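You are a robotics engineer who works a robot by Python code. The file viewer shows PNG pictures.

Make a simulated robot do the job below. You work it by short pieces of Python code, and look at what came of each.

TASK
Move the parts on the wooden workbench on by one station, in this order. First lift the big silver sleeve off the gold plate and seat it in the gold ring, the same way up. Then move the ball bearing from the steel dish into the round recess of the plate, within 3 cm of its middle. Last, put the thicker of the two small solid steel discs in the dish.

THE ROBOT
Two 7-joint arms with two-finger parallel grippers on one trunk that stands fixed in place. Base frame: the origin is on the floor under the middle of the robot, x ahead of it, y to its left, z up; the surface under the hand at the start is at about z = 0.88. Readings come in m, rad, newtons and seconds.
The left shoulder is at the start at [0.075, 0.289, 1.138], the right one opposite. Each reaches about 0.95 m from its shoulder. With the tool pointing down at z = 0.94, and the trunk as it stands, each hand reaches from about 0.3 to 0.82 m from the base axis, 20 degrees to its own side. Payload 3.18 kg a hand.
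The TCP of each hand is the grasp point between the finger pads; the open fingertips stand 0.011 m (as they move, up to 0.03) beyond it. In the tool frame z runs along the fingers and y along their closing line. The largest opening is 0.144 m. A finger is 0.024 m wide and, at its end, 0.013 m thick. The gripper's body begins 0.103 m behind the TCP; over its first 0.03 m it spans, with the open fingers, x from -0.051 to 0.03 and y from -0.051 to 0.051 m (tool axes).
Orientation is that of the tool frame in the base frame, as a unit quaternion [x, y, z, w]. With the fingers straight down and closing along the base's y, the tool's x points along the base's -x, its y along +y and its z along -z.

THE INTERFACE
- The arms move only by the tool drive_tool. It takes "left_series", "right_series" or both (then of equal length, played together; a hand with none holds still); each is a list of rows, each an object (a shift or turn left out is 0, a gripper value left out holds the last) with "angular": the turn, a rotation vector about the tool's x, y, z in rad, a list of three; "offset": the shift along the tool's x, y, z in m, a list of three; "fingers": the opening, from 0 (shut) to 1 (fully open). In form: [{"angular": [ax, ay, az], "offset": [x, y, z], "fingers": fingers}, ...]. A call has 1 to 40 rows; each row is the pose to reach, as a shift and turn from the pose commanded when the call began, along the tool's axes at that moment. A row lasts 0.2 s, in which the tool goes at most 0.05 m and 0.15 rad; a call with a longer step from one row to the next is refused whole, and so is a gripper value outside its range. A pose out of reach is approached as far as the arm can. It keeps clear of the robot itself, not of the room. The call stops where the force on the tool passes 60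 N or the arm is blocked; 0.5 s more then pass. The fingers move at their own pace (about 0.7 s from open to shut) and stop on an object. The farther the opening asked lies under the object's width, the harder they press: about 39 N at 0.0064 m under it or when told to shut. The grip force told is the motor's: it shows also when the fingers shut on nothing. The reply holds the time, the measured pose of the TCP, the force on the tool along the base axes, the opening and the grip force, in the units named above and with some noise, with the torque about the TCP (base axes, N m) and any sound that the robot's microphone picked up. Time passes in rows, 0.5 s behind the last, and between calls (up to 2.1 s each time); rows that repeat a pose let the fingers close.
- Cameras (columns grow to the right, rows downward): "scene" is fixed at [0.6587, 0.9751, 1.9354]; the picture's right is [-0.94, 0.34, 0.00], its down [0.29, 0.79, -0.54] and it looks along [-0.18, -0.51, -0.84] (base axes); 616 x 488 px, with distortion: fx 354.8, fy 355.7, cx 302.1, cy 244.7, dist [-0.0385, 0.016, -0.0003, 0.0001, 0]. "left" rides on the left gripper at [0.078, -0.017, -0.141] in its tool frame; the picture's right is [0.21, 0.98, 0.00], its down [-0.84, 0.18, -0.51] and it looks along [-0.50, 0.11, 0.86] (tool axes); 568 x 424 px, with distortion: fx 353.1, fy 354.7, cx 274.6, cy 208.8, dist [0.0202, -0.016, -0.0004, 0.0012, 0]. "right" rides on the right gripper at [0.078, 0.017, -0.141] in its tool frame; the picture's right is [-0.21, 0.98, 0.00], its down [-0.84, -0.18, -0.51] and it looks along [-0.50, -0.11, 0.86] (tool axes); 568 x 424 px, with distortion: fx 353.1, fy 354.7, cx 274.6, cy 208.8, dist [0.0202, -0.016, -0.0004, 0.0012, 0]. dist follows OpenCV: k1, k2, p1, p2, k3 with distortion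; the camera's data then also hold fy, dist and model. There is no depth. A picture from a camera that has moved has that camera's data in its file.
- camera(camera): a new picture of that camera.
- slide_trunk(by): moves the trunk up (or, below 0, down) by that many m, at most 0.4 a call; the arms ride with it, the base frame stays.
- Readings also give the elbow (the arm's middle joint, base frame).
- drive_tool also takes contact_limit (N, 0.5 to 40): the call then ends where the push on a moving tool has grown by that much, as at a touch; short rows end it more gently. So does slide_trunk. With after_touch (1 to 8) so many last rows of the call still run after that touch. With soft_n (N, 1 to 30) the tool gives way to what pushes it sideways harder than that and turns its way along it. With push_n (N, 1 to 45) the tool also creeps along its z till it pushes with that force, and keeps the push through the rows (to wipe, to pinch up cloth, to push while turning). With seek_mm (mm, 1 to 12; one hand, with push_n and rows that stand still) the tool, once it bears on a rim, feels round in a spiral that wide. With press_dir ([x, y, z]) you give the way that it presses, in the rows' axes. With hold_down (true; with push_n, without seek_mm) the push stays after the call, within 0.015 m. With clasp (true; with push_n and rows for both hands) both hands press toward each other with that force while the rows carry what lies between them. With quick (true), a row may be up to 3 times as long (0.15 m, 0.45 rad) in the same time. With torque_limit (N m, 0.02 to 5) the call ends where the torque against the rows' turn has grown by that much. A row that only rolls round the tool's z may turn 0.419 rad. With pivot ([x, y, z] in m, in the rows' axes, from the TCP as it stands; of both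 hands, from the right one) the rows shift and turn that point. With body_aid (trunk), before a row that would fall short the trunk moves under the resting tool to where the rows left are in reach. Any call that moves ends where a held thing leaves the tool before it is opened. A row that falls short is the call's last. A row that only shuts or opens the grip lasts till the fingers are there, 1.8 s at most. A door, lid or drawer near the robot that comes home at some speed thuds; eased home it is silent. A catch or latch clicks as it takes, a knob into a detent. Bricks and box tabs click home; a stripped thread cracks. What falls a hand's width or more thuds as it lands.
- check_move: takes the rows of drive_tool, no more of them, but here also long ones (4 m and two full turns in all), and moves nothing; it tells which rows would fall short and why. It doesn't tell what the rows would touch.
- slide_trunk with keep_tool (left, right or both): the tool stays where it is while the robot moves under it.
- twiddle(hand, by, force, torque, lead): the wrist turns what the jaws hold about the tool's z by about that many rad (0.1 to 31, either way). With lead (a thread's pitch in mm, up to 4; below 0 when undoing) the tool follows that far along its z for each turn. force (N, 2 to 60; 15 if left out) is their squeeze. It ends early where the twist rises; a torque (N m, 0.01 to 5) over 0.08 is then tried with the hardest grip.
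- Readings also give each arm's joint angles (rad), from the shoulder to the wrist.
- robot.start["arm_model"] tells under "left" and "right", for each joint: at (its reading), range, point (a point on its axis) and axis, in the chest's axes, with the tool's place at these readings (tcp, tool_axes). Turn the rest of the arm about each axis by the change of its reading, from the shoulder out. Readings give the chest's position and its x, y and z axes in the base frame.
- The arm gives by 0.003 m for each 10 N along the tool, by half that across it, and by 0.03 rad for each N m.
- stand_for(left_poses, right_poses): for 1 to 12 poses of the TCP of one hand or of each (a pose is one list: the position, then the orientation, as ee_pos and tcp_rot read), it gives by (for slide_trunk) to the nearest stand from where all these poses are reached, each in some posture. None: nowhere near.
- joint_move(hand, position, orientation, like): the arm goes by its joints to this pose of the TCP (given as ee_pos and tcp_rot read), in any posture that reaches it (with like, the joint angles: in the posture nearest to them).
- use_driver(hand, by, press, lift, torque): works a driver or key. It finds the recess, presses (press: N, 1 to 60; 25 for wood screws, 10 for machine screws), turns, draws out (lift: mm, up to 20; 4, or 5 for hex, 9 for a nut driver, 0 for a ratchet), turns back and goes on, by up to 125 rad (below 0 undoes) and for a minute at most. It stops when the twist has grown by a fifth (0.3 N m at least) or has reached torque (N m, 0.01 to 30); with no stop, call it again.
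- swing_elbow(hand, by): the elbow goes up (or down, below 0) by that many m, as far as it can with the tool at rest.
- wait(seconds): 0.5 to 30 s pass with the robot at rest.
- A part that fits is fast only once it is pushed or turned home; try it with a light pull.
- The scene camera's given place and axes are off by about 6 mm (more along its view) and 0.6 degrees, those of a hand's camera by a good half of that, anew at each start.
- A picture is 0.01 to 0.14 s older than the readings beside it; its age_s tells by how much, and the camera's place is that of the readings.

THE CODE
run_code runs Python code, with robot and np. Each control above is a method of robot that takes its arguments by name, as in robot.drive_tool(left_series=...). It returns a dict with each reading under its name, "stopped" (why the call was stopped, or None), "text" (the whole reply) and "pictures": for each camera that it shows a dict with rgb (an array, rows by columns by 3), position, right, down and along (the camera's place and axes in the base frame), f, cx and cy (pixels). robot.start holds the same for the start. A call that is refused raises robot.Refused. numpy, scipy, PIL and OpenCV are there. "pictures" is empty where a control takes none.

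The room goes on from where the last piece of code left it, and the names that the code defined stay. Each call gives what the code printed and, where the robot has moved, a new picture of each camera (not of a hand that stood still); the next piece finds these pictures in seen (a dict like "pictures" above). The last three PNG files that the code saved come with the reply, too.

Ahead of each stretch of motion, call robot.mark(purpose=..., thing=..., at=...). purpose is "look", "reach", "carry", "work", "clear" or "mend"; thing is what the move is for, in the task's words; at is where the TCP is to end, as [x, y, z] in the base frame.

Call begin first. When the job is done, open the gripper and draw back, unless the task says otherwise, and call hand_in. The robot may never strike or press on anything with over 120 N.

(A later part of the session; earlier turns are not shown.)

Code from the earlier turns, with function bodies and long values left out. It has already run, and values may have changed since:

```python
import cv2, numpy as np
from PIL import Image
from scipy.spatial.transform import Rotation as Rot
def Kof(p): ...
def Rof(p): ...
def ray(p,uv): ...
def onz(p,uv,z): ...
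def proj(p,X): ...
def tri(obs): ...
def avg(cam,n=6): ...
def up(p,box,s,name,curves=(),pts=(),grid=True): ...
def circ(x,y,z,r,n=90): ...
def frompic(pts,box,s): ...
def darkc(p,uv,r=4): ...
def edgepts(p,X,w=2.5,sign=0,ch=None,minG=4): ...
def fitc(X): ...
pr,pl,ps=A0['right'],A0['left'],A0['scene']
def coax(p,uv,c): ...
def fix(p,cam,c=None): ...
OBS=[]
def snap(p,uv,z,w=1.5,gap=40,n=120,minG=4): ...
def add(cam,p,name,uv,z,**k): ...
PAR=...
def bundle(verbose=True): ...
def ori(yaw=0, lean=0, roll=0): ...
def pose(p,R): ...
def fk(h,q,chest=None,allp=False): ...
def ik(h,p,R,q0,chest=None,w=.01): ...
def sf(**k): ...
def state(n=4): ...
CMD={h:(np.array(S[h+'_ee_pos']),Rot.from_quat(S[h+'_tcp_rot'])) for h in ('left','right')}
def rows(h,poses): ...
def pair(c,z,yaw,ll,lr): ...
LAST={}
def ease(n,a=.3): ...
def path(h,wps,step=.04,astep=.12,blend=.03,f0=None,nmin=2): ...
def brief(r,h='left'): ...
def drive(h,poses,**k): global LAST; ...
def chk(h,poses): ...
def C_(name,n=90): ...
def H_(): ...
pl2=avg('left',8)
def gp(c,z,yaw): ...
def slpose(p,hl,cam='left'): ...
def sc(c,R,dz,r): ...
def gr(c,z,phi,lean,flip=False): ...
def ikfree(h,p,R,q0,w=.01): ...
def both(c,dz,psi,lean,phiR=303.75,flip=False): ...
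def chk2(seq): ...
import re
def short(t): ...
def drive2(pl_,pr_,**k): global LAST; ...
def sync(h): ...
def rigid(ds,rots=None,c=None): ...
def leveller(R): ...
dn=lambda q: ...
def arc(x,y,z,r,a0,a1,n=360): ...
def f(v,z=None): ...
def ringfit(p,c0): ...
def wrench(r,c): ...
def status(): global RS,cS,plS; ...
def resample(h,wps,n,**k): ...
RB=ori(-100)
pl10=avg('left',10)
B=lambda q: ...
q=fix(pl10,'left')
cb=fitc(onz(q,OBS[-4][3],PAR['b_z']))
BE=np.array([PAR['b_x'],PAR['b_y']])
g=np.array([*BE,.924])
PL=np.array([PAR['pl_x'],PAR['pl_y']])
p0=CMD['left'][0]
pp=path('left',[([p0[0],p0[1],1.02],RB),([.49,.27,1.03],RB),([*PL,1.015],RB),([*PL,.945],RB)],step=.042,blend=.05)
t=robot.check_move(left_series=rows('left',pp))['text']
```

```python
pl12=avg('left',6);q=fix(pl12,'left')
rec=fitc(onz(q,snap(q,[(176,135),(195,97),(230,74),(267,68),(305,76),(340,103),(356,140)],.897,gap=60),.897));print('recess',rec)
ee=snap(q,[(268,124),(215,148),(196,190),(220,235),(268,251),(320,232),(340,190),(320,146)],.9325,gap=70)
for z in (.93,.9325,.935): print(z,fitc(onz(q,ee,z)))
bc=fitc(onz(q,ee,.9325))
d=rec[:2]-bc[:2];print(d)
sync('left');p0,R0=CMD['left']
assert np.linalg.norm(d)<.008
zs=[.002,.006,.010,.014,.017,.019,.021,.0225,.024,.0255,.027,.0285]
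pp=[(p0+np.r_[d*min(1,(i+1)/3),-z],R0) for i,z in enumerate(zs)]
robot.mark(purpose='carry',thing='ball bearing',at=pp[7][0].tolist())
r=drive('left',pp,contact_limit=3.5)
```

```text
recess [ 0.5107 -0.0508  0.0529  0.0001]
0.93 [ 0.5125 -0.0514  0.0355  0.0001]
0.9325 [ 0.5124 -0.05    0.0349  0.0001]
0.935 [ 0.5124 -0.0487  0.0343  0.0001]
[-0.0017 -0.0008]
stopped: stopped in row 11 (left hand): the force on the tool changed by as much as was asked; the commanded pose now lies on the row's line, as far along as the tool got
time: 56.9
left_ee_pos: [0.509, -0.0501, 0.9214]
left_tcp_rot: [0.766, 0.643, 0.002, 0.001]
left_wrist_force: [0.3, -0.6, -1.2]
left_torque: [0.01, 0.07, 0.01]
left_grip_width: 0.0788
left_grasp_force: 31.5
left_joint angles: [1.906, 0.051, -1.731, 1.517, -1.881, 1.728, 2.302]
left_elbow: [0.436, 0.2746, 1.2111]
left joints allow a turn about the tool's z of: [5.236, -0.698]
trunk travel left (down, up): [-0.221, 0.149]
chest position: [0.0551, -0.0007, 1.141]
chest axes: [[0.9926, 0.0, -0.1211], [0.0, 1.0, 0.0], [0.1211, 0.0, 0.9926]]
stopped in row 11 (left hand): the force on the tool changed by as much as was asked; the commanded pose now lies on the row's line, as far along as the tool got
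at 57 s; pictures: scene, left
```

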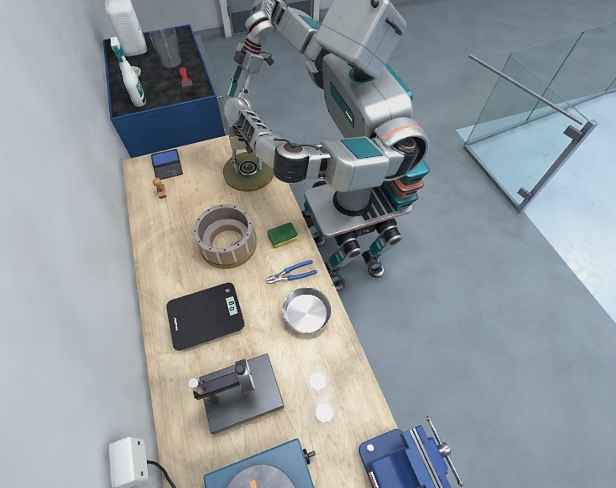

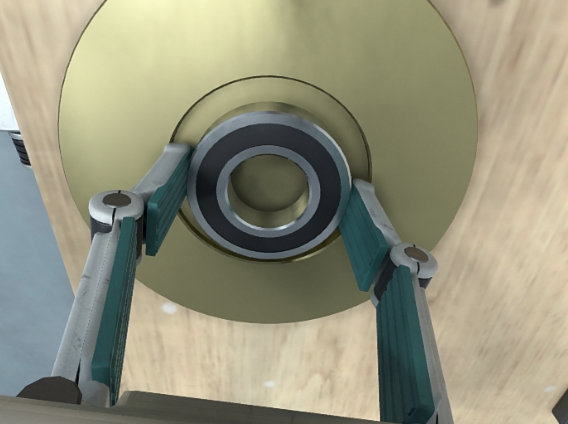

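```python
ql,qs_=fix(pl,'left'),fix(ps,'scene')
for n,a,b in (('thin',(451.3,194.5),(317,380.5)),('thick',(504.5,216),(323.8,412)),('dial',(415,378),(243,368))):
    print(n,tri([(ql,a),(qs_,b)]))
print('stand base corners',onz(qs_,[(268,353),(283,406)],.91),'vise',onz(qs_,[(360,444),(398,429),(420,427)],.93))
up(ql,(425,170,530,240),10,'a.png')
DT=np.array([.555,.885])
for az in (35,50):
  for lean in (18,21,24,27,30):
    R=ori(az-180,-lean);zt=R.apply([0,0,1]);g=np.r_[DT,.889]-.028*zt
    seq=[([*PL,1.02],RB),([.48,.3,1.03],ori(-110,-8)),([.49,.6,1.02],ori(-120,-lean*.8)),(g-zt*.09,R),(g,R),(g+[0,0,.04],R),([.49,.59,.99],R),([.49,.59,.92],R)]
    print(az,lean,short(robot.check_move(left_series=rows('left',seq))['text']))
```

```text
thin (array([0.5394, 0.8002, 0.8852]), [array([-0.4,  0.3]), array([0.2, 0. ])])
thick (array([0.5523, 0.8847, 0.8924]), [array([-0.5,  0.4]), array([0.3, 0. ])])
dial (array([0.7119, 0.749 , 1.0624]), [array([-6.5,  4.1]), array([3.3, 1.9])])
stand base corners [[0.6491 0.6845 0.91  ]
 [0.653  0.8346 0.91  ]] vise [[0.4983 0.9884 0.93  ]
 [0.3917 0.9912 0.93  ]
 [0.3358 1.0069 0.93  ]]
35 18 every row is in reach
35 21 every row is in reach
35 24 every row is in reach
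35 27 every row is in reach
35 30 every row is in reach
50 18 every row is in reach
50 21 every row is in reach
50 24 every row is in reach
50 27 every row is in reach
50 30 every row is in reach
at 57 s; pictures: scene, a.png
```

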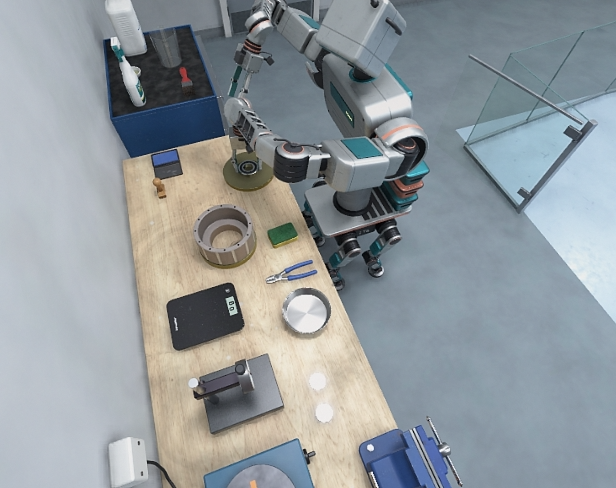

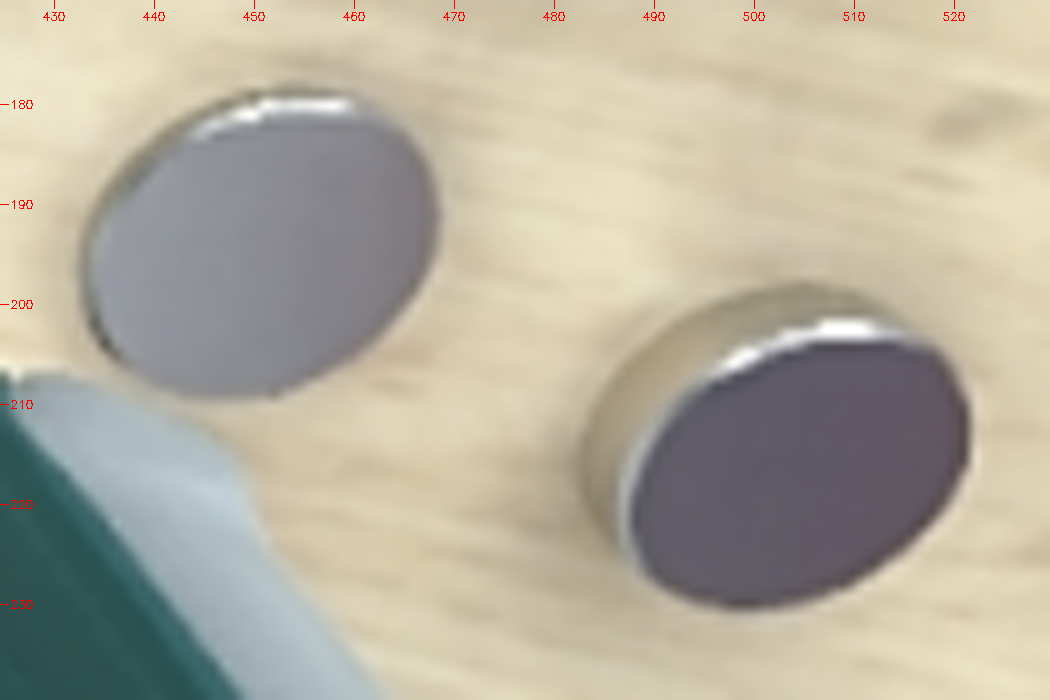

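```python
DT=np.array([.5523,.884]);RD=ori(50-180,-19);zt=RD.apply([0,0,1]);g=np.r_[DT,.888]-.028*zt
p0,R0=CMD['left']
p1=p0+[0,0,.0015]
keep=CMD['left'];CMD['left']=(p1,R0)
pp=path('left',[([p1[0],p1[1],1.02],RB,.095),([.475,.28,1.04],ori(-110,-6),.088),([.49,.62,1.02],ori(-122,-14),.08),(g-zt*.11,RD,.078),(g-zt*.06,RD,.078)],f0=.095,step=.045,blend=.05)
CMD['left']=keep
t=robot.check_move(left_series=rows('left',pp))['text'];print(len(pp),t)
if 'every row' in t:
    robot.mark(purpose='clear',thing='ball bearing',at=[float(p1[0]),float(p1[1]),1.02])
    r=drive('left',[(p0,R0,.085),(p1,R0,.095)])
    if not r['stopped']:
        robot.mark(purpose='reach',thing='thicker small solid steel disc',at=g.tolist())
        r=drive('left',pp)
```

```text
31 every row is in reach
stopped: None
time: 58.3
left_ee_pos: [0.5083, -0.0505, 0.9243]
left_tcp_rot: [0.766, 0.643, 0.001, 0.001]
left_wrist_force: [1.1, 0.1, 0.2]
left_torque: [-0.02, 0.0, 0.0]
left_grip_width: 0.0954
left_grasp_force: 0.1
left_joint angles: [1.908, 0.051, -1.73, 1.517, -1.878, 1.731, 2.3]
left_elbow: [0.4336, 0.2768, 1.2124]
left joints allow a turn about the tool's z of: [5.236, -0.698]
trunk travel left (down, up): [-0.221, 0.149]
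chest position: [0.055, -0.0007, 1.141]
chest axes: [[0.9927, 0.0, -0.1209], [0.0, 1.0, 0.0], [0.1209, 0.0, 0.9927]]
stopped: None
time: 64.9
left_ee_pos: [0.5327, 0.8617, 0.9709]
left_tcp_rot: [0.893, 0.419, 0.147, -0.07]
left_wrist_force: [0.5, 0.0, -0.1]
left_torque: [-0.02, 0.03, -0.01]
left_grip_width: 0.0791
left_grasp_force: 0.0
left_joint angles: [2.187, 1.307, -2.058, 0.908, -2.091, 1.607, -0.016]
left_elbow: [0.1901, 0.6351, 1.1815]
left joints allow a turn about the tool's z of: [2.967, -2.967]
trunk travel left (down, up): [-0.221, 0.149]
chest position: [0.0554, -0.0007, 1.1405]
chest axes: [[0.9925, 0.0, -0.1222], [0.0, 1.0, 0.0], [0.1222, 0.0, 0.9925]]
at 65 s; pictures: scene, left
```

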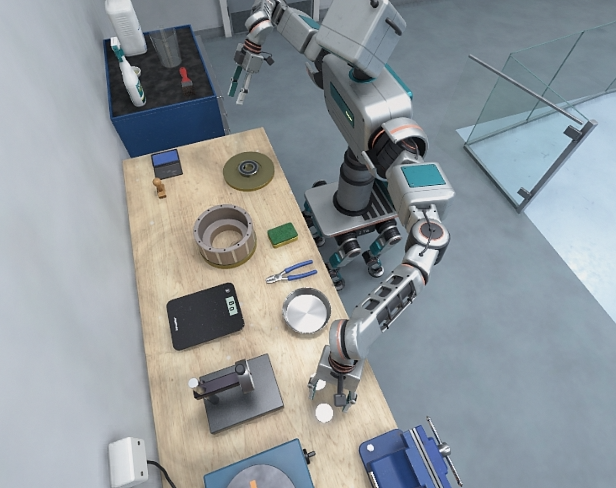

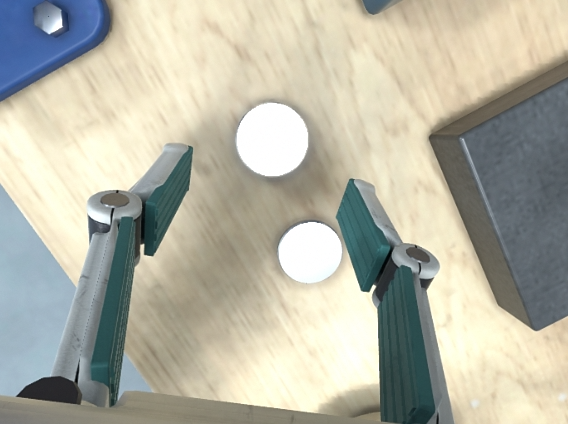

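```python
pl13=avg('left',8);q=fix(pl13,'left')
a=np.linspace(0,2*np.pi,12,endpoint=False)
e_thick=snap(q,np.c_[272.3+35.5*np.cos(a),139.3+36.5*np.sin(a)],.894,gap=70,w=2.5)
e_thin=snap(q,np.c_[310+31.5*np.cos(a),252+30.5*np.sin(a)],.886,gap=70,w=2.5)
e0=frompic([(830,338),(740,370),(660,440),(630,510),(660,585),(750,608),(860,575),(945,500),(970,430),(930,355)],(425,170),10)
for z in (.889,.892,.895,.898): print(z,fitc(onz(q,e_thick,z)),fitc(onz(ql,e0,z)))
print('thin',fitc(onz(q,e_thin,.886)))
c=fitc(onz(ql,e0,.894));print(coax(ql,frompic([(600,520),(580,455),(620,370),(700,308),(800,282),(860,298)],(425,170),10),c))
up(q,(215,85,365,300),4,'a.png',[],np.r_[e_thick,e_thin][::3])
```

```text
0.889 [0.5522 0.8833 0.0239 0.0001] [0.5548 0.8891 0.0228 0.0003]
0.892 [0.552  0.8834 0.0236 0.0001] [0.5535 0.8865 0.0227 0.0003]
0.895 [0.5519 0.8836 0.0233 0.0001] [0.5522 0.8838 0.0225 0.0003]
0.898 [0.5517 0.8837 0.023  0.0001] [0.5509 0.8812 0.0224 0.0003]
thin [0.5389 0.7998 0.0231 0.0001]
(array([0.88 , 0.023]), np.float64(0.0005))
at 65 s; pictures: a.png
```

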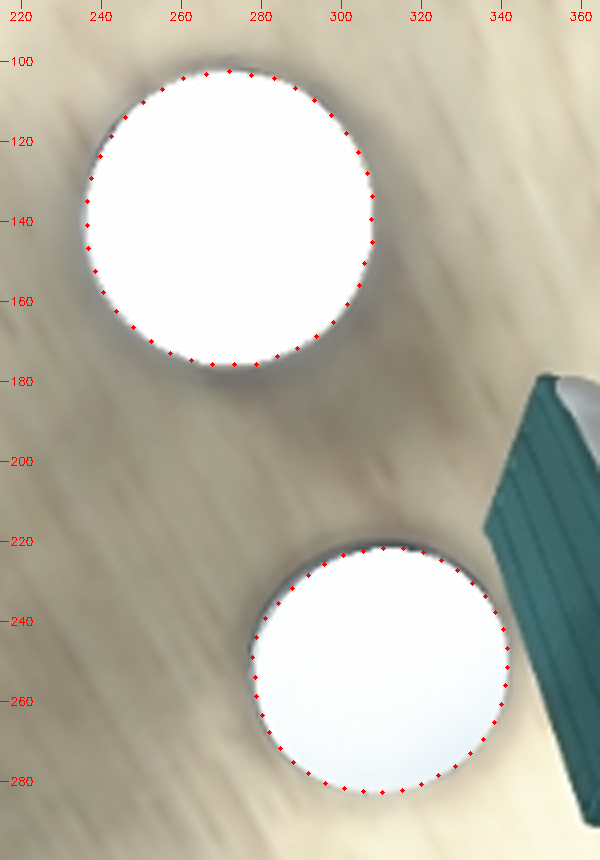

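```python
DT=np.array([.552,.8836]);fw=np.array([np.cos(np.radians(50)),np.sin(np.radians(50))])
g=np.r_[DT+.003*fw,.8875]-.0293*zt
pm=np.array(LAST['left_ee_pos']);CMD['left']=(pm,CMD['left'][1])
pp=path('left',[(g,RD,.064)],f0=.078,step=.016)
robot.mark(purpose='reach',thing='thicker small solid steel disc',at=g.tolist())
r=drive('left',pp+[(g,RD,.064),(g,RD,.038),(g,RD,.038)]);print(g)
```

```text
stopped: None
time: 67.3
left_ee_pos: [0.5457, 0.8788, 0.9167]
left_tcp_rot: [0.893, 0.419, 0.15, -0.072]
left_wrist_force: [0.0, -0.2, -0.5]
left_mean force: [-0.13, -0.06, 0.02]
left_torque: [0.01, -0.01, -0.01]
left_grip_width: 0.0374
left_grasp_force: 0.1
left_joint angles: [1.983, 1.25, -2.016, 0.768, -1.925, 1.433, -0.01]
left_elbow: [0.2169, 0.6244, 1.1621]
left joints allow a turn about the tool's z of: [2.967, -2.967]
trunk travel left (down, up): [-0.221, 0.149]
chest position: [0.0552, -0.0007, 1.1405]
chest axes: [[0.9925, 0.0, -0.1221], [0.0, 1.0, 0.0], [0.1221, 0.0, 0.9925]]
[0.5478 0.8786 0.9152]
at 67 s; pictures: scene, left
```

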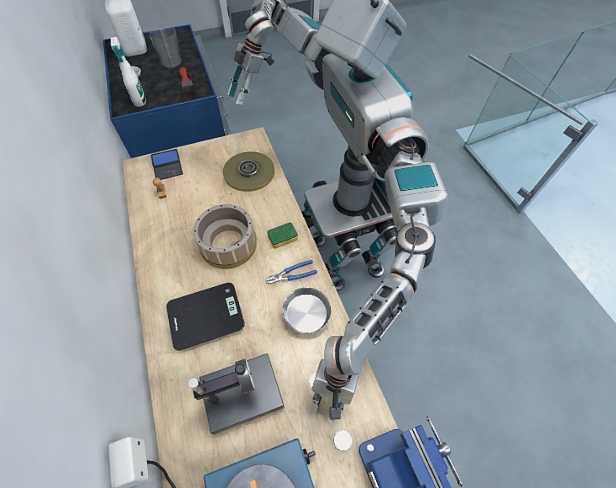

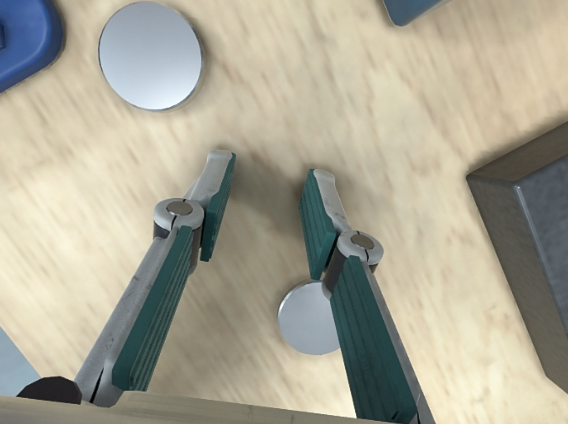

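```python
print(LAST['text'])
pl14=avg('left',8);ps14=avg('scene',8);q=fix(pl14,'left')
pm=np.array(LAST['left_ee_pos']);Rm=Rot.from_quat(LAST['left_tcp_rot'])
def tipbox(w,z): return [pm+Rm.apply([[x,s*y,z] for x in np.linspace(-.012,.012,7) for y in (w/2,w/2+.013)]) for s in (-1,1)]
up(q,(180,120,370,290),6,'a.png',tipbox(.0374,.0295)+[circ(*DT,.895,.0235)])
up(fix(ps14,'scene'),(295,370,385,465),10,'b.png',tipbox(.0374,.0295)+[circ(*DT,.895,.0235,30)])
up(q,(0,0,240,130),4,'c.png')
e2_=snap(q,np.c_[150+51*np.cos(a),55.5+53*np.sin(a)],.895,gap=70,w=3)
print(fitc(onz(q,e2_,.895)),onz(fix(ps14,'scene'),[(343,440)],.895))
```

```text
time: 67.3
left_ee_pos: [0.5457, 0.8788, 0.9167]
left_tcp_rot: [0.893, 0.419, 0.15, -0.072]
left_wrist_force: [0.0, -0.2, -0.5]
left_mean force: [-0.13, -0.06, 0.02]
left_torque: [0.01, -0.01, -0.01]
left_grip_width: 0.0374
left_grasp_force: 0.1
left_joint angles: [1.983, 1.25, -2.016, 0.768, -1.925, 1.433, -0.01]
left_elbow: [0.2169, 0.6244, 1.1621]
right_ee_pos: [0.4728, -0.2739, 1.0883]
right_tcp_rot: [-0.126, 0.957, 0.034, 0.259]
right_wrist_force: [0.1, -0.5, 0.0]
right_mean force: [-0.09, -0.18, -0.03]
right_torque: [0.02, -0.02, -0.01]
right_grip_width: 0.0548
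right_grasp_force: 0.2
right_joint angles: [2.257, 1.157, -1.59, 2.368, -2.032, 1.749, -2.7]
right_elbow: [0.225, -0.6099, 1.2313]
left joints allow a turn about the tool's z of: [2.967, -2.967]
trunk travel left (down, up): [-0.221, 0.149]
chest position: [0.0552, -0.0007, 1.1405]
chest axes: [[0.9925, 0.0, -0.1221], [0.0, 1.0, 0.0], [0.1221, 0.0, 0.9925]]
[0.5307 0.9618 0.0232 0.0002] [[0.5309 0.9648 0.895 ]]
at 67 s; pictures: a.png, b.png, c.png
```

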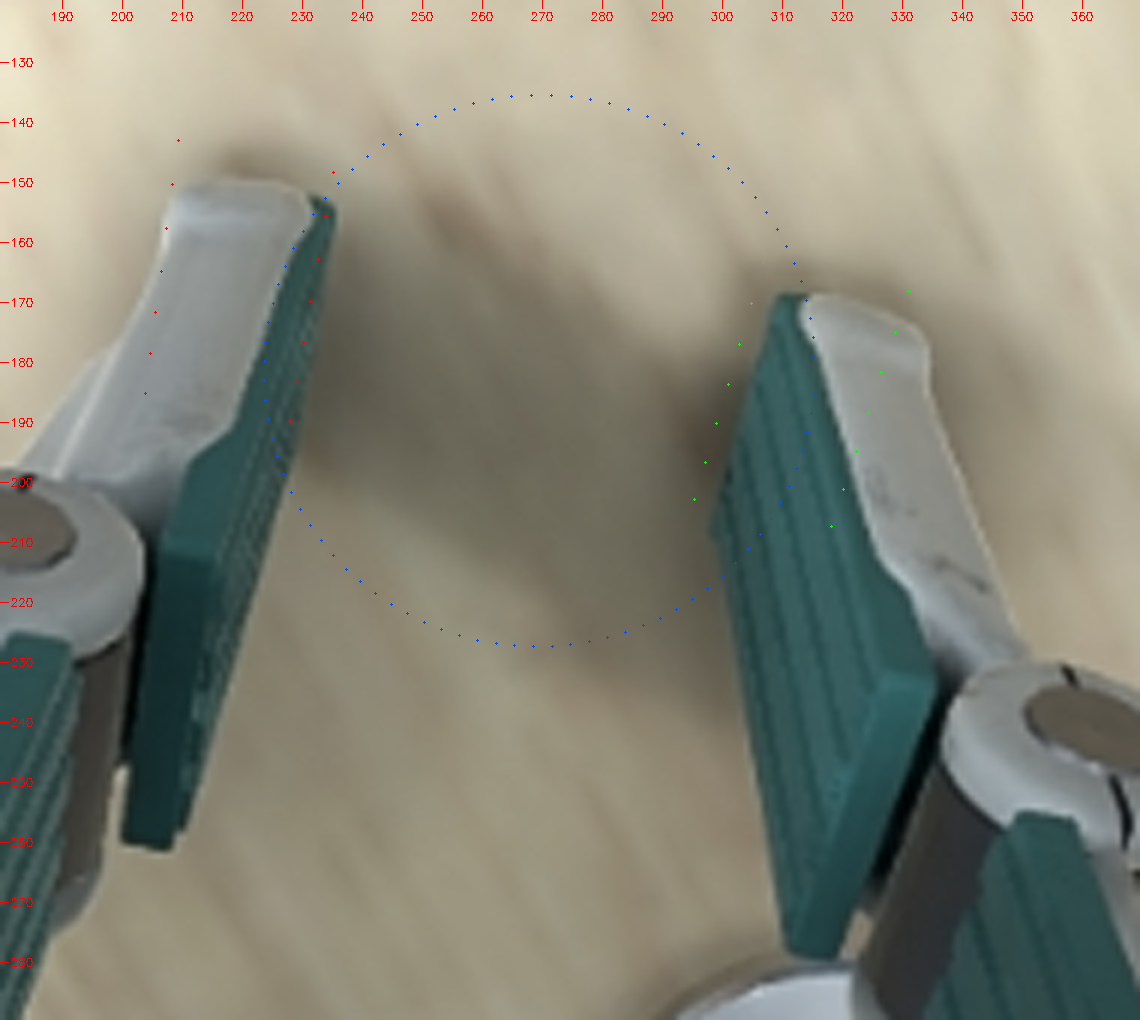

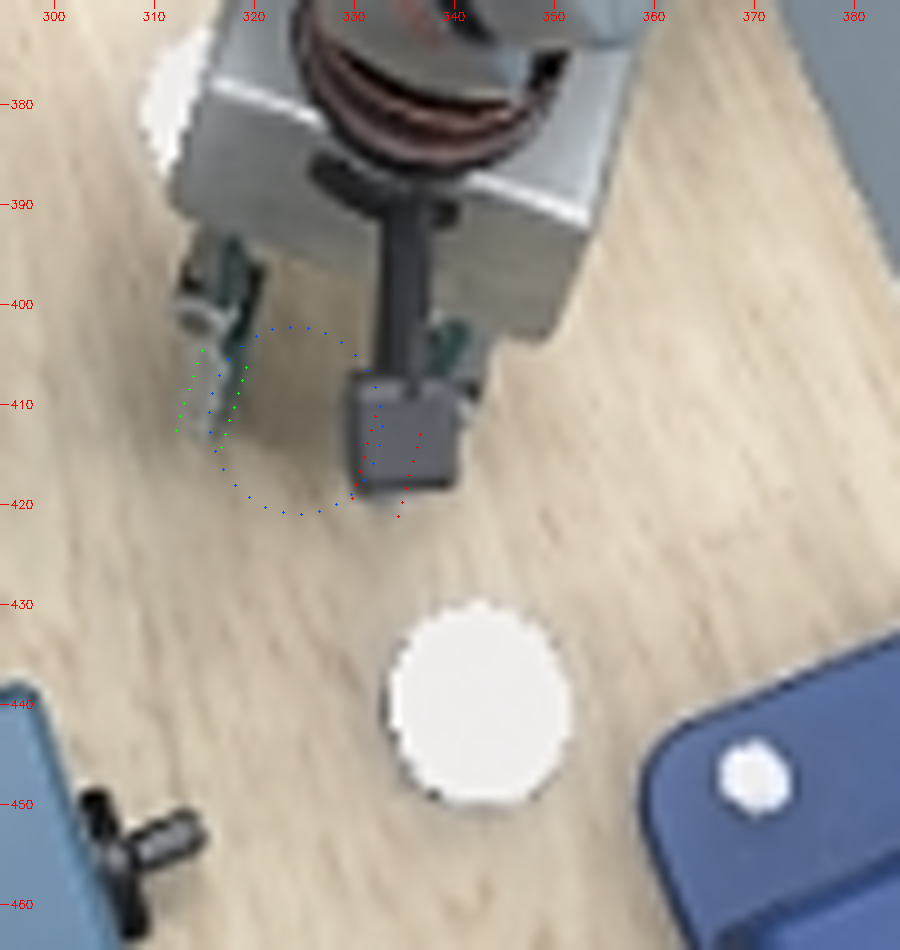

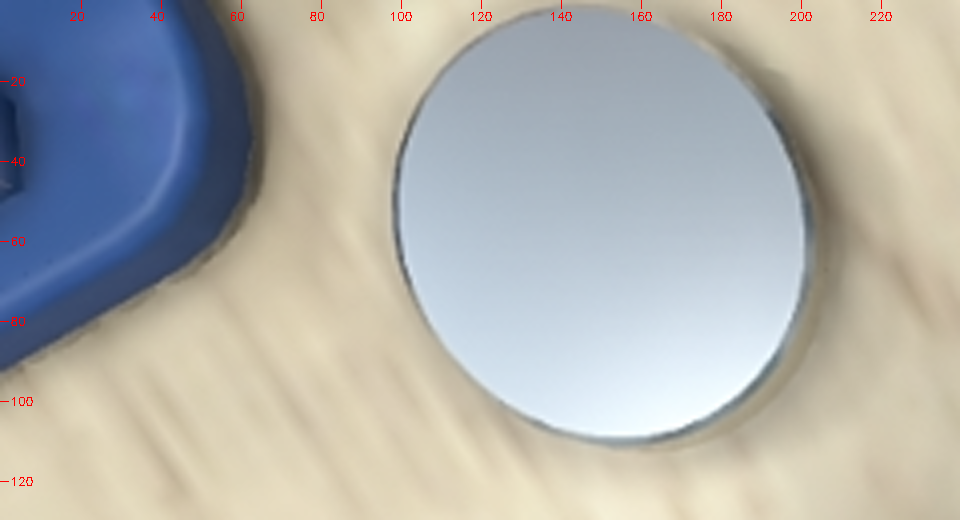

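```python
tiles=[]
SET=[(pl,.1436,(110,145),(421,207)),(pl10,.0991,(170,144),(369,185)),(pl13,.0791,(192,147),(351,179)),(pl2,.0505,(222,152),(322,172)),(pl14,.0374,(235,153),(310,169))]
row1=[];row2=[]
for p_,w,u1,u2 in SET:
    for u,row in ((u1,row1),(u2,row2)):
        im=cv2.resize(p_['rgb'][u[1]-12:u[1]+13,u[0]-12:u[0]+13],None,fx=9,fy=9,interpolation=cv2.INTER_CUBIC).copy();cv2.circle(im,(112,112),2,(255,0,0),-1);row.append(im)
Image.fromarray(np.vstack([np.hstack(row1),np.hstack(row2)])).save('a.png')
for nm,qq in (('corr',fix(pl14,'left')),('nominal',pl14)):
  o=Rm.inv().apply(qq['position']-pm);print(nm,o)
  for p_,w,u1,u2 in SET:
    d1=Rm.inv().apply(ray(qq,u1)[0]);d2=Rm.inv().apply(ray(qq,u2)[0])
    # depth from the known separation
    s=w/(d2[1]/d2[2]-d1[1]/d1[2])
    print(w,'by sep',o+d1/d1[2]*s,o+d2/d2[2]*s,'| x=.011',(o+d1*(.011-o[0])/d1[0])[1:],(o+d2*(.011-o[0])/d2[0])[1:])
```

```text
corr [ 0.0788 -0.0136 -0.1394]
0.1436 by sep [ 0.0112 -0.0706  0.0058] [0.0112 0.073  0.0058] | x=.011 [-0.0708  0.0063] [0.0733 0.0064]
0.0991 by sep [ 0.0113 -0.0486  0.0198] [0.0111 0.0505 0.0198] | x=.011 [-0.0488  0.0205] [0.0505 0.0199]
0.0791 by sep [ 0.012  -0.0384  0.02  ] [0.0122 0.0407 0.02  ] | x=.011 [-0.0388  0.0223] [0.0416 0.0229]
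0.0505 by sep [ 0.0114 -0.0244  0.0227] [0.0117 0.0261 0.0227] | x=.011 [-0.0244  0.0237] [0.0265 0.0243]
0.0374 by sep [ 0.0132 -0.018   0.0204] [0.0129 0.0194 0.0204] | x=.011 [-0.0182  0.0258] [0.0203 0.025 ]
nominal [ 0.0772 -0.0157 -0.1417]
0.1436 by sep [ 0.0094 -0.0737  0.0034] [0.0088 0.0699 0.0034] | x=.011 [-0.0722 -0.0001] [ 0.0672 -0.0012]
0.0991 by sep [ 0.0094 -0.0516  0.0173] [0.0087 0.0475 0.0173] | x=.011 [-0.0507  0.0135] [0.0454 0.012 ]
0.0791 by sep [ 0.01   -0.0414  0.0176] [0.0099 0.0377 0.0176] | x=.011 [-0.041   0.0151] [0.0368 0.015 ]
0.0505 by sep [ 0.0094 -0.0273  0.0203] [0.0094 0.0232 0.0203] | x=.011 [-0.027   0.0164] [0.0223 0.0165]
0.0374 by sep [ 0.0111 -0.021   0.018 ] [0.0107 0.0164 0.018 ] | x=.011 [-0.021   0.0183] [0.0162 0.0172]
at 67 s; pictures: a.png
```

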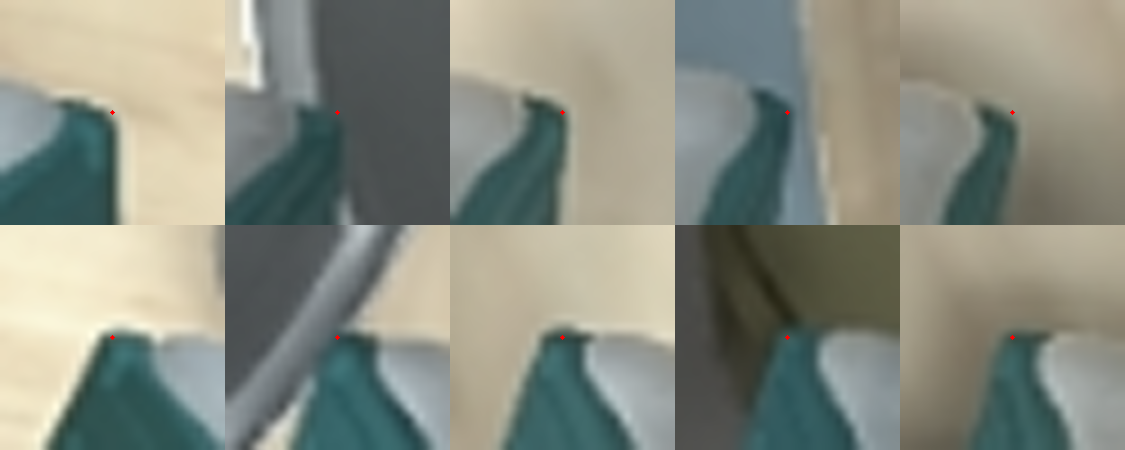

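```python
D2=np.array([.5307,.9618])
vb=frompic([(0,372),(90,320),(180,272),(230,235),(255,180),(252,110),(235,50),(208,0)],(0,0),4)
for z in (.8815,):
    V=onz(q,vb,z)[:,:2]-D2;print(np.c_[V,np.linalg.norm(V,axis=1),np.degrees(np.arctan2(V[:,1],V[:,0]))])
vt=frompic([(0,290),(80,248),(150,205),(182,140),(183,80),(160,10)],(0,0),4)
qs2=fix(ps14,'scene');vs=frompic([(900,632),(780,680),(690,720),(650,765),(640,810),(655,860),(678,925)],(295,370),10)
for z in (.895,.90):
    V=onz(q,vt,z)[:,:2]-D2;print(z,np.c_[V,np.linalg.norm(V,axis=1),np.degrees(np.arctan2(V[:,1],V[:,0]))])
print('scene',onz(qs2,vs,.8815)[:,:2]-[.5309,.9648])
print('knob',onz(qs2,frompic([(200,830),(95,795),(135,930)],(295,370),10),.92))
for az in (15,25,35,45,56,70,85,95):
  o=[]
  for lean in (22,25,28,31,34,38,42):
    R=ori(az-180,-lean);z_=R.apply([0,0,1]);f_=np.array([np.cos(np.radians(az)),np.sin(np.radians(az))])
    g_=np.r_[D2+.005*f_,.886]-.0245*z_
    t=robot.check_move(left_series=rows('left',[(g_+[0,0,.035]-np.r_[f_*.01,0],R),(g_,R)]))['text']
    o.append((lean,'ok' if 'every' in t else re.search(r'short by ([\d.]+)',t).group(1)))
  print(az,o)
```

```text
[[ -0.0757   0.0231   0.0792 163.0408]
 [ -0.0626   0.0231   0.0668 159.7172]
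 [ -0.0499   0.0228   0.0549 155.4078]
 [ -0.0422   0.0236   0.0483 150.7109]
 [ -0.0359   0.0275   0.0452 142.5739]
 [ -0.0317   0.0342   0.0466 132.8923]
 [ -0.0297   0.0406   0.0503 126.2293]
 [ -0.0294   0.0465   0.055  122.2947]]
0.895 [[ -0.0635   0.025    0.0682 158.4617]
 [ -0.053    0.0247   0.0585 155.0241]
 [ -0.0435   0.0249   0.0502 150.1905]
 [ -0.0365   0.029    0.0466 141.5341]
 [ -0.0328   0.034    0.0473 133.9206]
 [ -0.0309   0.041    0.0513 126.9467]]
0.9 [[ -0.061    0.0229   0.0652 159.4499]
 [ -0.0509   0.0225   0.0557 156.1089]
 [ -0.0417   0.0228   0.0475 151.3345]
 [ -0.0348   0.0267   0.0439 142.5046]
 [ -0.0312   0.0316   0.0444 134.6276]
 [ -0.0294   0.0384   0.0484 127.375 ]]
scene [[-0.1135  0.0225]
 [-0.0782  0.0217]
 [-0.0515  0.022 ]
 [-0.0371  0.028 ]
 [-0.0303  0.0366]
 [-0.0292  0.0484]
 [-0.0287  0.0639]]
knob [[0.6125 0.9666 0.92  ]
 [0.6348 0.9502 0.92  ]
 [0.6356 0.9814 0.92  ]]
15 [(22, '0.037'), (25, '0.027'), (28, '0.016'), (31, '0.005'), (34, 'ok'), (38, 'ok'), (42, 'ok')]
25 [(22, '0.027'), (25, '0.013'), (28, '0.012'), (31, 'ok'), (34, 'ok'), (38, 'ok'), (42, 'ok')]
35 [(22, '0.017'), (25, '0.022'), (28, 'ok'), (31, 'ok'), (34, 'ok'), (38, 'ok'), (42, 'ok')]
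45 [(22, '0.006'), (25, 'ok'), (28, 'ok'), (31, 'ok'), (34, 'ok'), (38, 'ok'), (42, 'ok')]
56 [(22, '0.038'), (25, 'ok'), (28, 'ok'), (31, 'ok'), (34, 'ok'), (38, 'ok'), (42, 'ok')]
70 [(22, '0.01'), (25, 'ok'), (28, 'ok'), (31, 'ok'), (34, 'ok'), (38, 'ok'), (42, 'ok')]
85 [(22, '0.023'), (25, '0.008'), (28, 'ok'), (31, 'ok'), (34, 'ok'), (38, 'ok'), (42, 'ok')]
95 [(22, '0.03'), (25, '0.02'), (28, '0.01'), (31, '0.035'), (34, 'ok'), (38, 'ok'), (42, 'ok')]
at 67 s; pictures: scene
```

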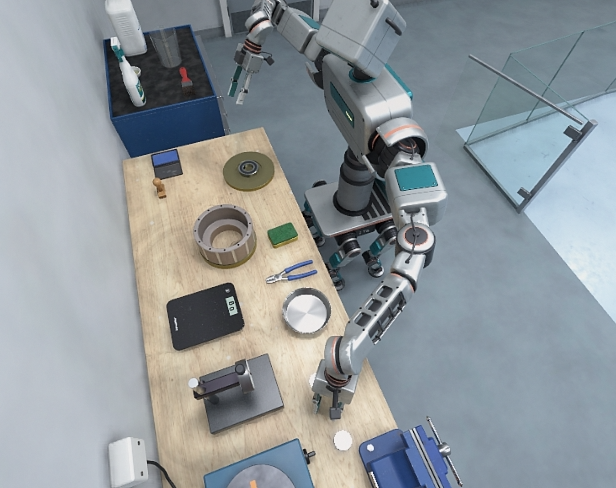

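```python
sync('left')
RD=ori(50-180,-27);zt=RD.apply([0,0,1]);side=np.array([-fw[1],fw[0]])
g=np.r_[D2+.005*fw-.001*side,.8815+.0054+.0005]-.0245*zt
p0=CMD['left'][0]
pp=path('left',[(p0+[-.003,.012,.032],ori(-130,-21),.05),(g+[0,0,.03],RD,.057)],f0=.038,step=.02,blend=.02)
t=robot.check_move(left_series=rows('left',pp+[(g-[0,0,.006],RD),(g+np.r_[fw*.005,0],RD)]))['text'];print(t,g)
if 'every row' in t:
    robot.mark(purpose='mend',thing='thicker small solid steel disc',at=g.tolist())
    r=drive('left',pp)
```

```text
every row is in reach [0.5275 0.9565 0.9092]
stopped: None
time: 69.8
left_ee_pos: [0.5296, 0.9571, 0.9372]
left_tcp_rot: [0.883, 0.409, 0.21, -0.097]
left_wrist_force: [-0.8, 0.8, -0.4]
left_torque: [0.02, 0.02, 0.0]
left_grip_width: 0.0572
left_grasp_force: 0.0
left_joint angles: [1.894, 1.203, -1.923, 0.459, -1.806, 1.293, -0.236]
left_elbow: [0.2324, 0.6189, 1.1604]
left joints allow a turn about the tool's z of: [2.793, -3.142]
trunk travel left (down, up): [-0.221, 0.149]
chest position: [0.0554, -0.0007, 1.1405]
chest axes: [[0.9925, 0.0, -0.1223], [0.0, 1.0, 0.0], [0.1223, 0.0, 0.9925]]
at 70 s; pictures: scene, left
```

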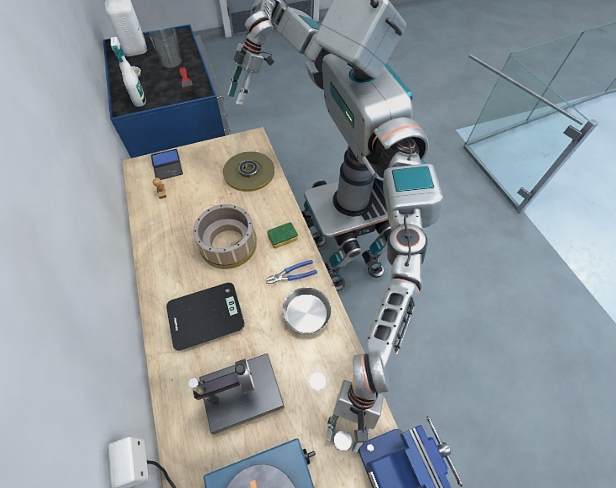

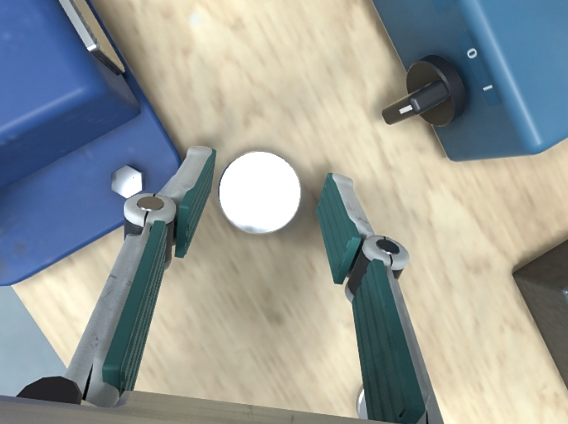

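```python
pl15=avg('left',8);q=fix(pl15,'left')
e3_=snap(q,np.c_[260+40*np.cos(a),193+40.5*np.sin(a)],.895,gap=70,w=3)
for z in (.892,.895,.898): print(z,fitc(onz(q,e3_,z)),fitc(onz(fix(pl14,'left'),e2_,z)))
D3=fitc(onz(q,e3_,.895))[:2]
pm=np.array(LAST['left_ee_pos']);Rm=Rot.from_quat(LAST['left_tcp_rot'])
def ontool(uv,z):
    d=ray(q,uv)[0];n=Rm.apply([0,0,1]);return q['position']+d*((z+.1394)/(d@n))
for nm,uv in (('L front',(215.5,150)),('R front',(329.5,173)),('R rear',(317,211)),('L back front',(189,148))):
    X=ontool(uv,.024);print(nm,X,'fwd %.4f side %.4f'%((X[:2]-D3)@fw,(X[:2]-D3)@side))
up(q,(150,120,380,260),5,'a.png',[],list(e3_[::4])+[(215.5,150),(329.5,173),(317,211),(189,148)])
```

```text
0.892 [0.5309 0.9618 0.0236 0.0001] [0.5303 0.9627 0.0236 0.0002]
0.895 [0.5308 0.962  0.0233 0.0001] [0.5307 0.9618 0.0232 0.0002]
0.898 [0.5307 0.9621 0.023  0.0001] [0.5311 0.9609 0.0228 0.0002]
L front [0.5211 0.992  0.9216] fwd 0.0167 side 0.0267
R front [0.5653 0.9546 0.9217] fwd 0.0165 side -0.0312
R rear [0.5521 0.9391 0.9114] fwd -0.0038 side -0.0311
L back front [0.5104 0.999  0.9208] fwd 0.0152 side 0.0394
at 70 s; pictures: a.png
```

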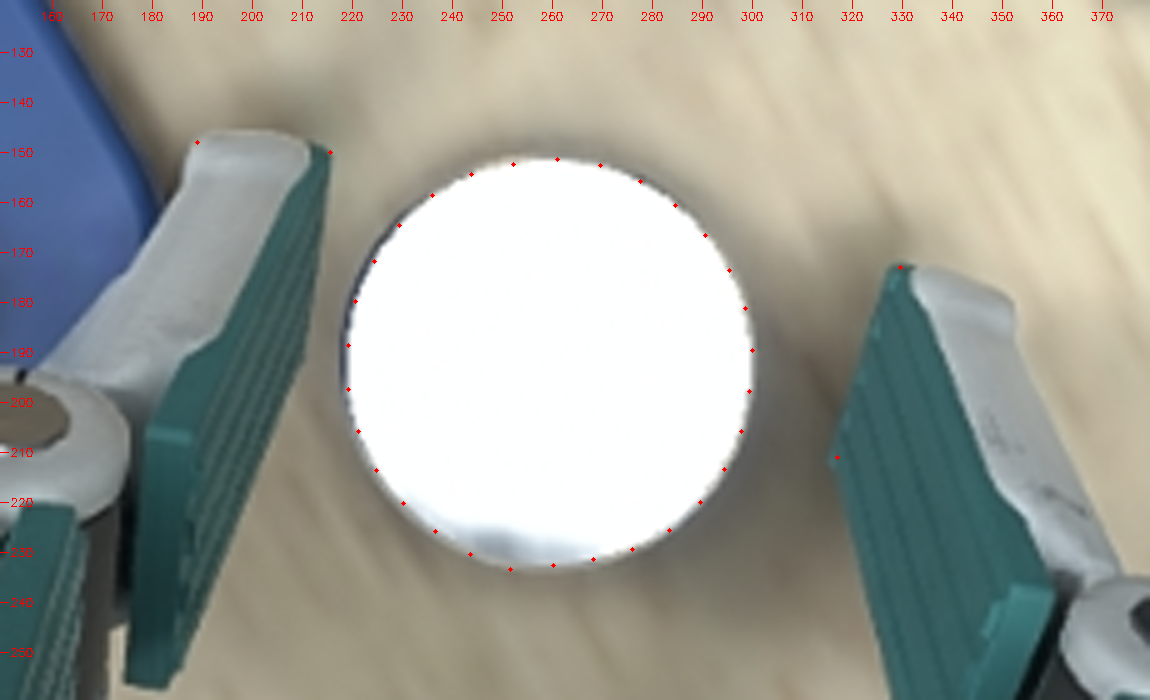

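```python
CMD['left']=(pm,RD)
d=.0015*side-.0015*fw
zs=[.002,.006,.011,.016,.020,.023,.0255,.0275,.029,.0305,.032,.0335,.035]
pp=[(pm+np.r_[d*min(1,(i+1)/2),-z],RD) for i,z in enumerate(zs)]
robot.mark(purpose='mend',thing='thicker small solid steel disc',at=pp[8][0].tolist())
r=drive('left',pp,contact_limit=2.5)
```

```text
stopped: stopped in row 10 (left hand): the force on the tool changed by as much as was asked; the commanded pose now lies on the row's line, as far along as the tool got
time: 72.2
left_ee_pos: [0.5258, 0.9565, 0.9121]
left_tcp_rot: [0.883, 0.41, 0.209, -0.098]
left_wrist_force: [-0.2, 0.6, 0.4]
left_torque: [-0.01, 0.02, 0.02]
left_grip_width: 0.0572
left_grasp_force: 0.1
left_joint angles: [1.834, 1.229, -1.908, 0.506, -1.778, 1.237, -0.19]
left_elbow: [0.2255, 0.6224, 1.1487]
left joints allow a turn about the tool's z of: [2.793, -3.142]
trunk travel left (down, up): [-0.22, 0.149]
chest position: [0.0552, -0.0008, 1.1405]
chest axes: [[0.9925, 0.0, -0.1222], [0.0, 1.0, 0.0001], [0.1222, -0.0001, 0.9925]]
stopped in row 10 (left hand): the force on the tool changed by as much as was asked; the commanded pose now lies on the row's line, as far along as the tool got
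at 72 s; pictures: scene, left
```

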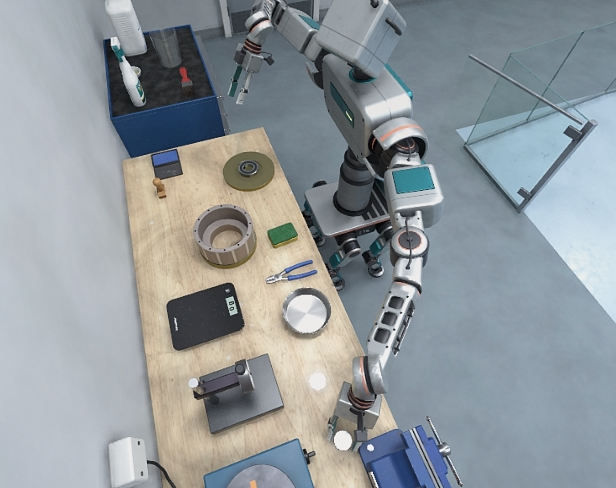

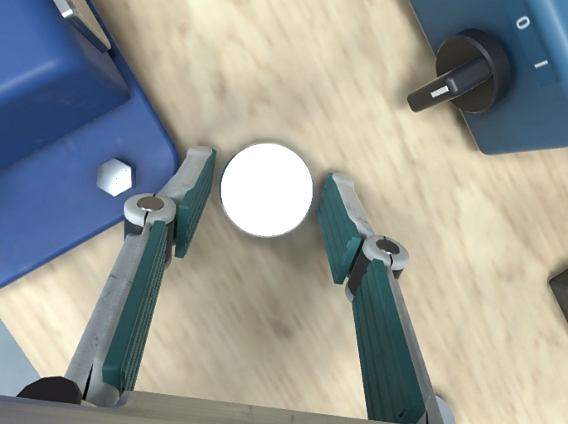

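```python
pl16=avg('left',8);q=fix(pl16,'left');ps16=avg('scene',8)
e4_=snap(q,np.c_[267+45*np.cos(a),190+46*np.sin(a)],.895,gap=70,w=3)
D4=fitc(onz(q,e4_,.895));print(D4);D4=D4[:2]
pm=np.array(LAST['left_ee_pos']);Rm=Rot.from_quat(LAST['left_tcp_rot'])
for zz in (.024,.029):
  for nm,uv in (('L front',(215.5,150)),('L rear',(210,192)),('R front',(329,173)),('R rear',(316,212)),('L back front',(188,148))):
    X=ontool(uv,zz);print(zz,nm,X,'fwd %.4f side %.4f'%((X[:2]-D4)@fw,(X[:2]-D4)@side))
up(q,(150,120,380,260),5,'a.png')
up(fix(ps16,'scene'),(305,395,395,475),10,'b.png')
```

```text
[0.5314 0.9614 0.0232 0.0001]
0.024 L front [0.5189 0.9907 0.8962] fwd 0.0144 side 0.0284
0.024 L rear [0.5055 0.9746 0.8857] fwd -0.0066 side 0.0283
0.024 R front [0.5629 0.9534 0.8961] fwd 0.0141 side -0.0293
0.024 R rear [0.5492 0.9375 0.8855] fwd -0.0068 side -0.0290
0.024 L back front [0.5078 0.998  0.8954] fwd 0.0128 side 0.0416
0.029 L front [0.5188 0.9913 0.8908] fwd 0.0148 side 0.0289
0.029 L rear [0.505  0.9747 0.88  ] fwd -0.0068 side 0.0288
0.029 R front [0.5642 0.9528 0.8907] fwd 0.0145 side -0.0306
0.029 R rear [0.5501 0.9365 0.8798] fwd -0.0071 side -0.0303
0.029 L back front [0.5074 0.9988 0.89  ] fwd 0.0132 side 0.0425
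at 72 s; pictures: a.png, b.png
```

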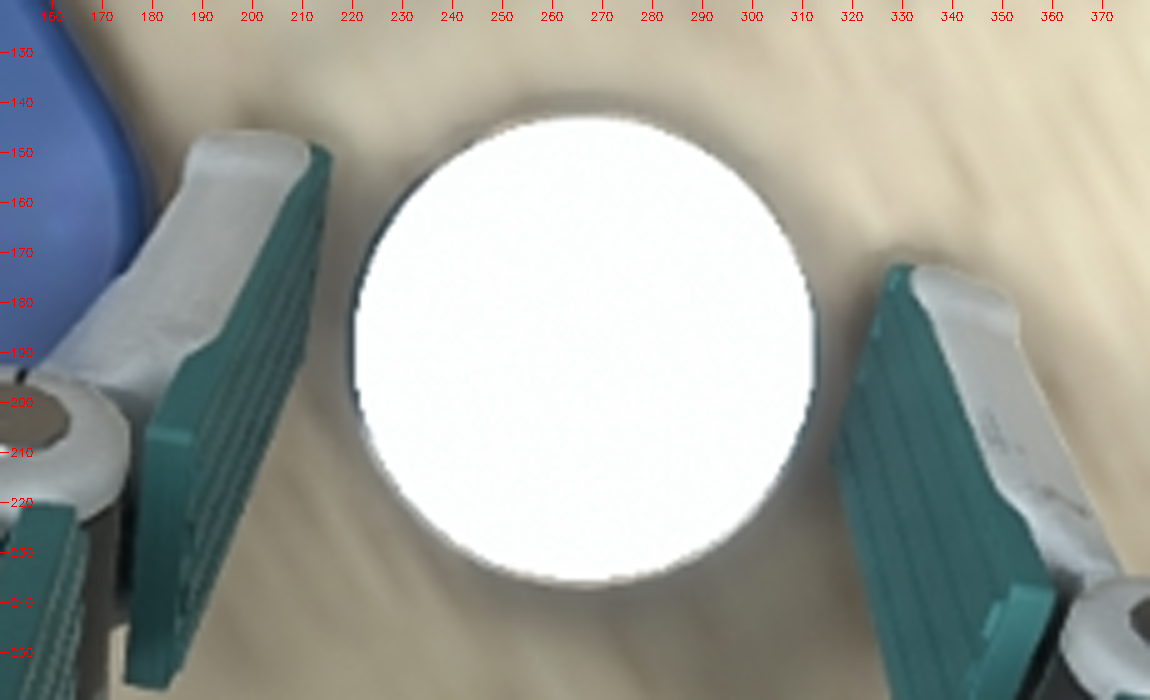

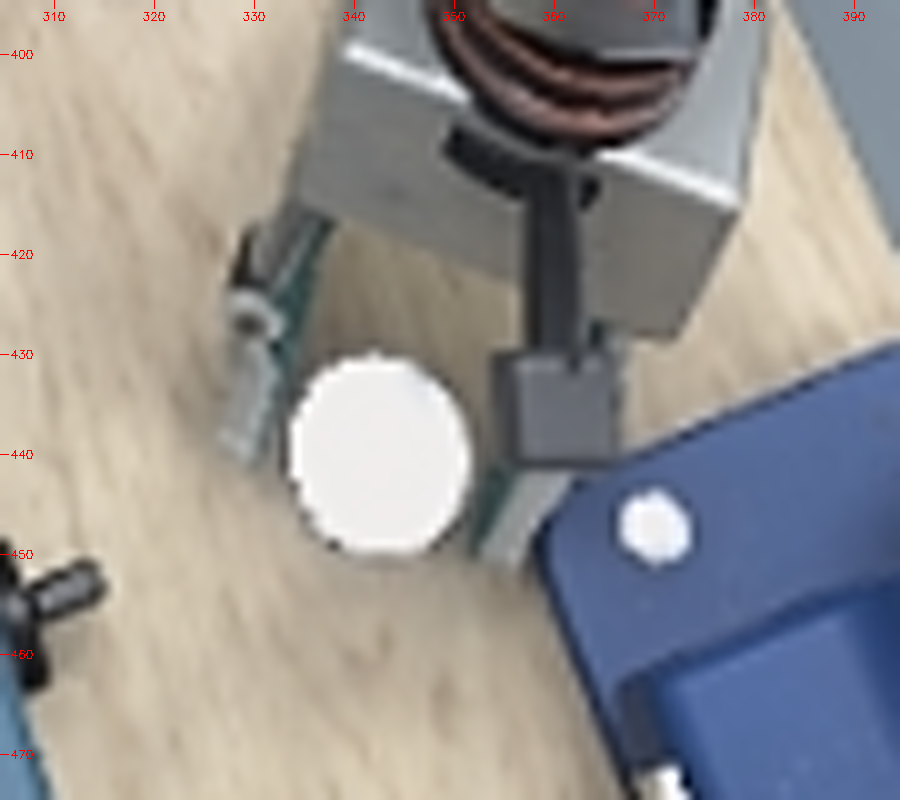

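```python
p0=CMD['left'][0];CMD['left']=(p0,RD);p1=p0+np.r_[.0025*fw,0]
robot.mark(purpose='mend',thing='thicker small solid steel disc',at=p1.tolist())
r=drive('left',[(p1,RD,.053),(p1,RD,.049),(p1,RD,.0445),(p1,RD,.0445)])
```

```text
stopped: None
time: 73.6
left_ee_pos: [0.5287, 0.957, 0.9125]
left_tcp_rot: [0.882, 0.41, 0.21, -0.096]
left_wrist_force: [-1.7, 1.1, 1.8]
left_mean force: [-0.47, 0.33, 0.98]
left_torque: [0.03, 0.15, 0.01]
left_grip_width: 0.0483
left_grasp_force: 14.8
left_joint angles: [1.82, 1.211, -1.899, 0.468, -1.761, 1.237, -0.213]
left_elbow: [0.2306, 0.6183, 1.148]
left joints allow a turn about the tool's z of: [2.793, -3.142]
trunk travel left (down, up): [-0.22, 0.149]
chest position: [0.055, -0.0009, 1.1406]
chest axes: [[0.9925, 0.0, -0.1218], [0.0, 1.0, 0.0002], [0.1218, -0.0002, 0.9925]]
at 74 s; pictures: scene, left
```

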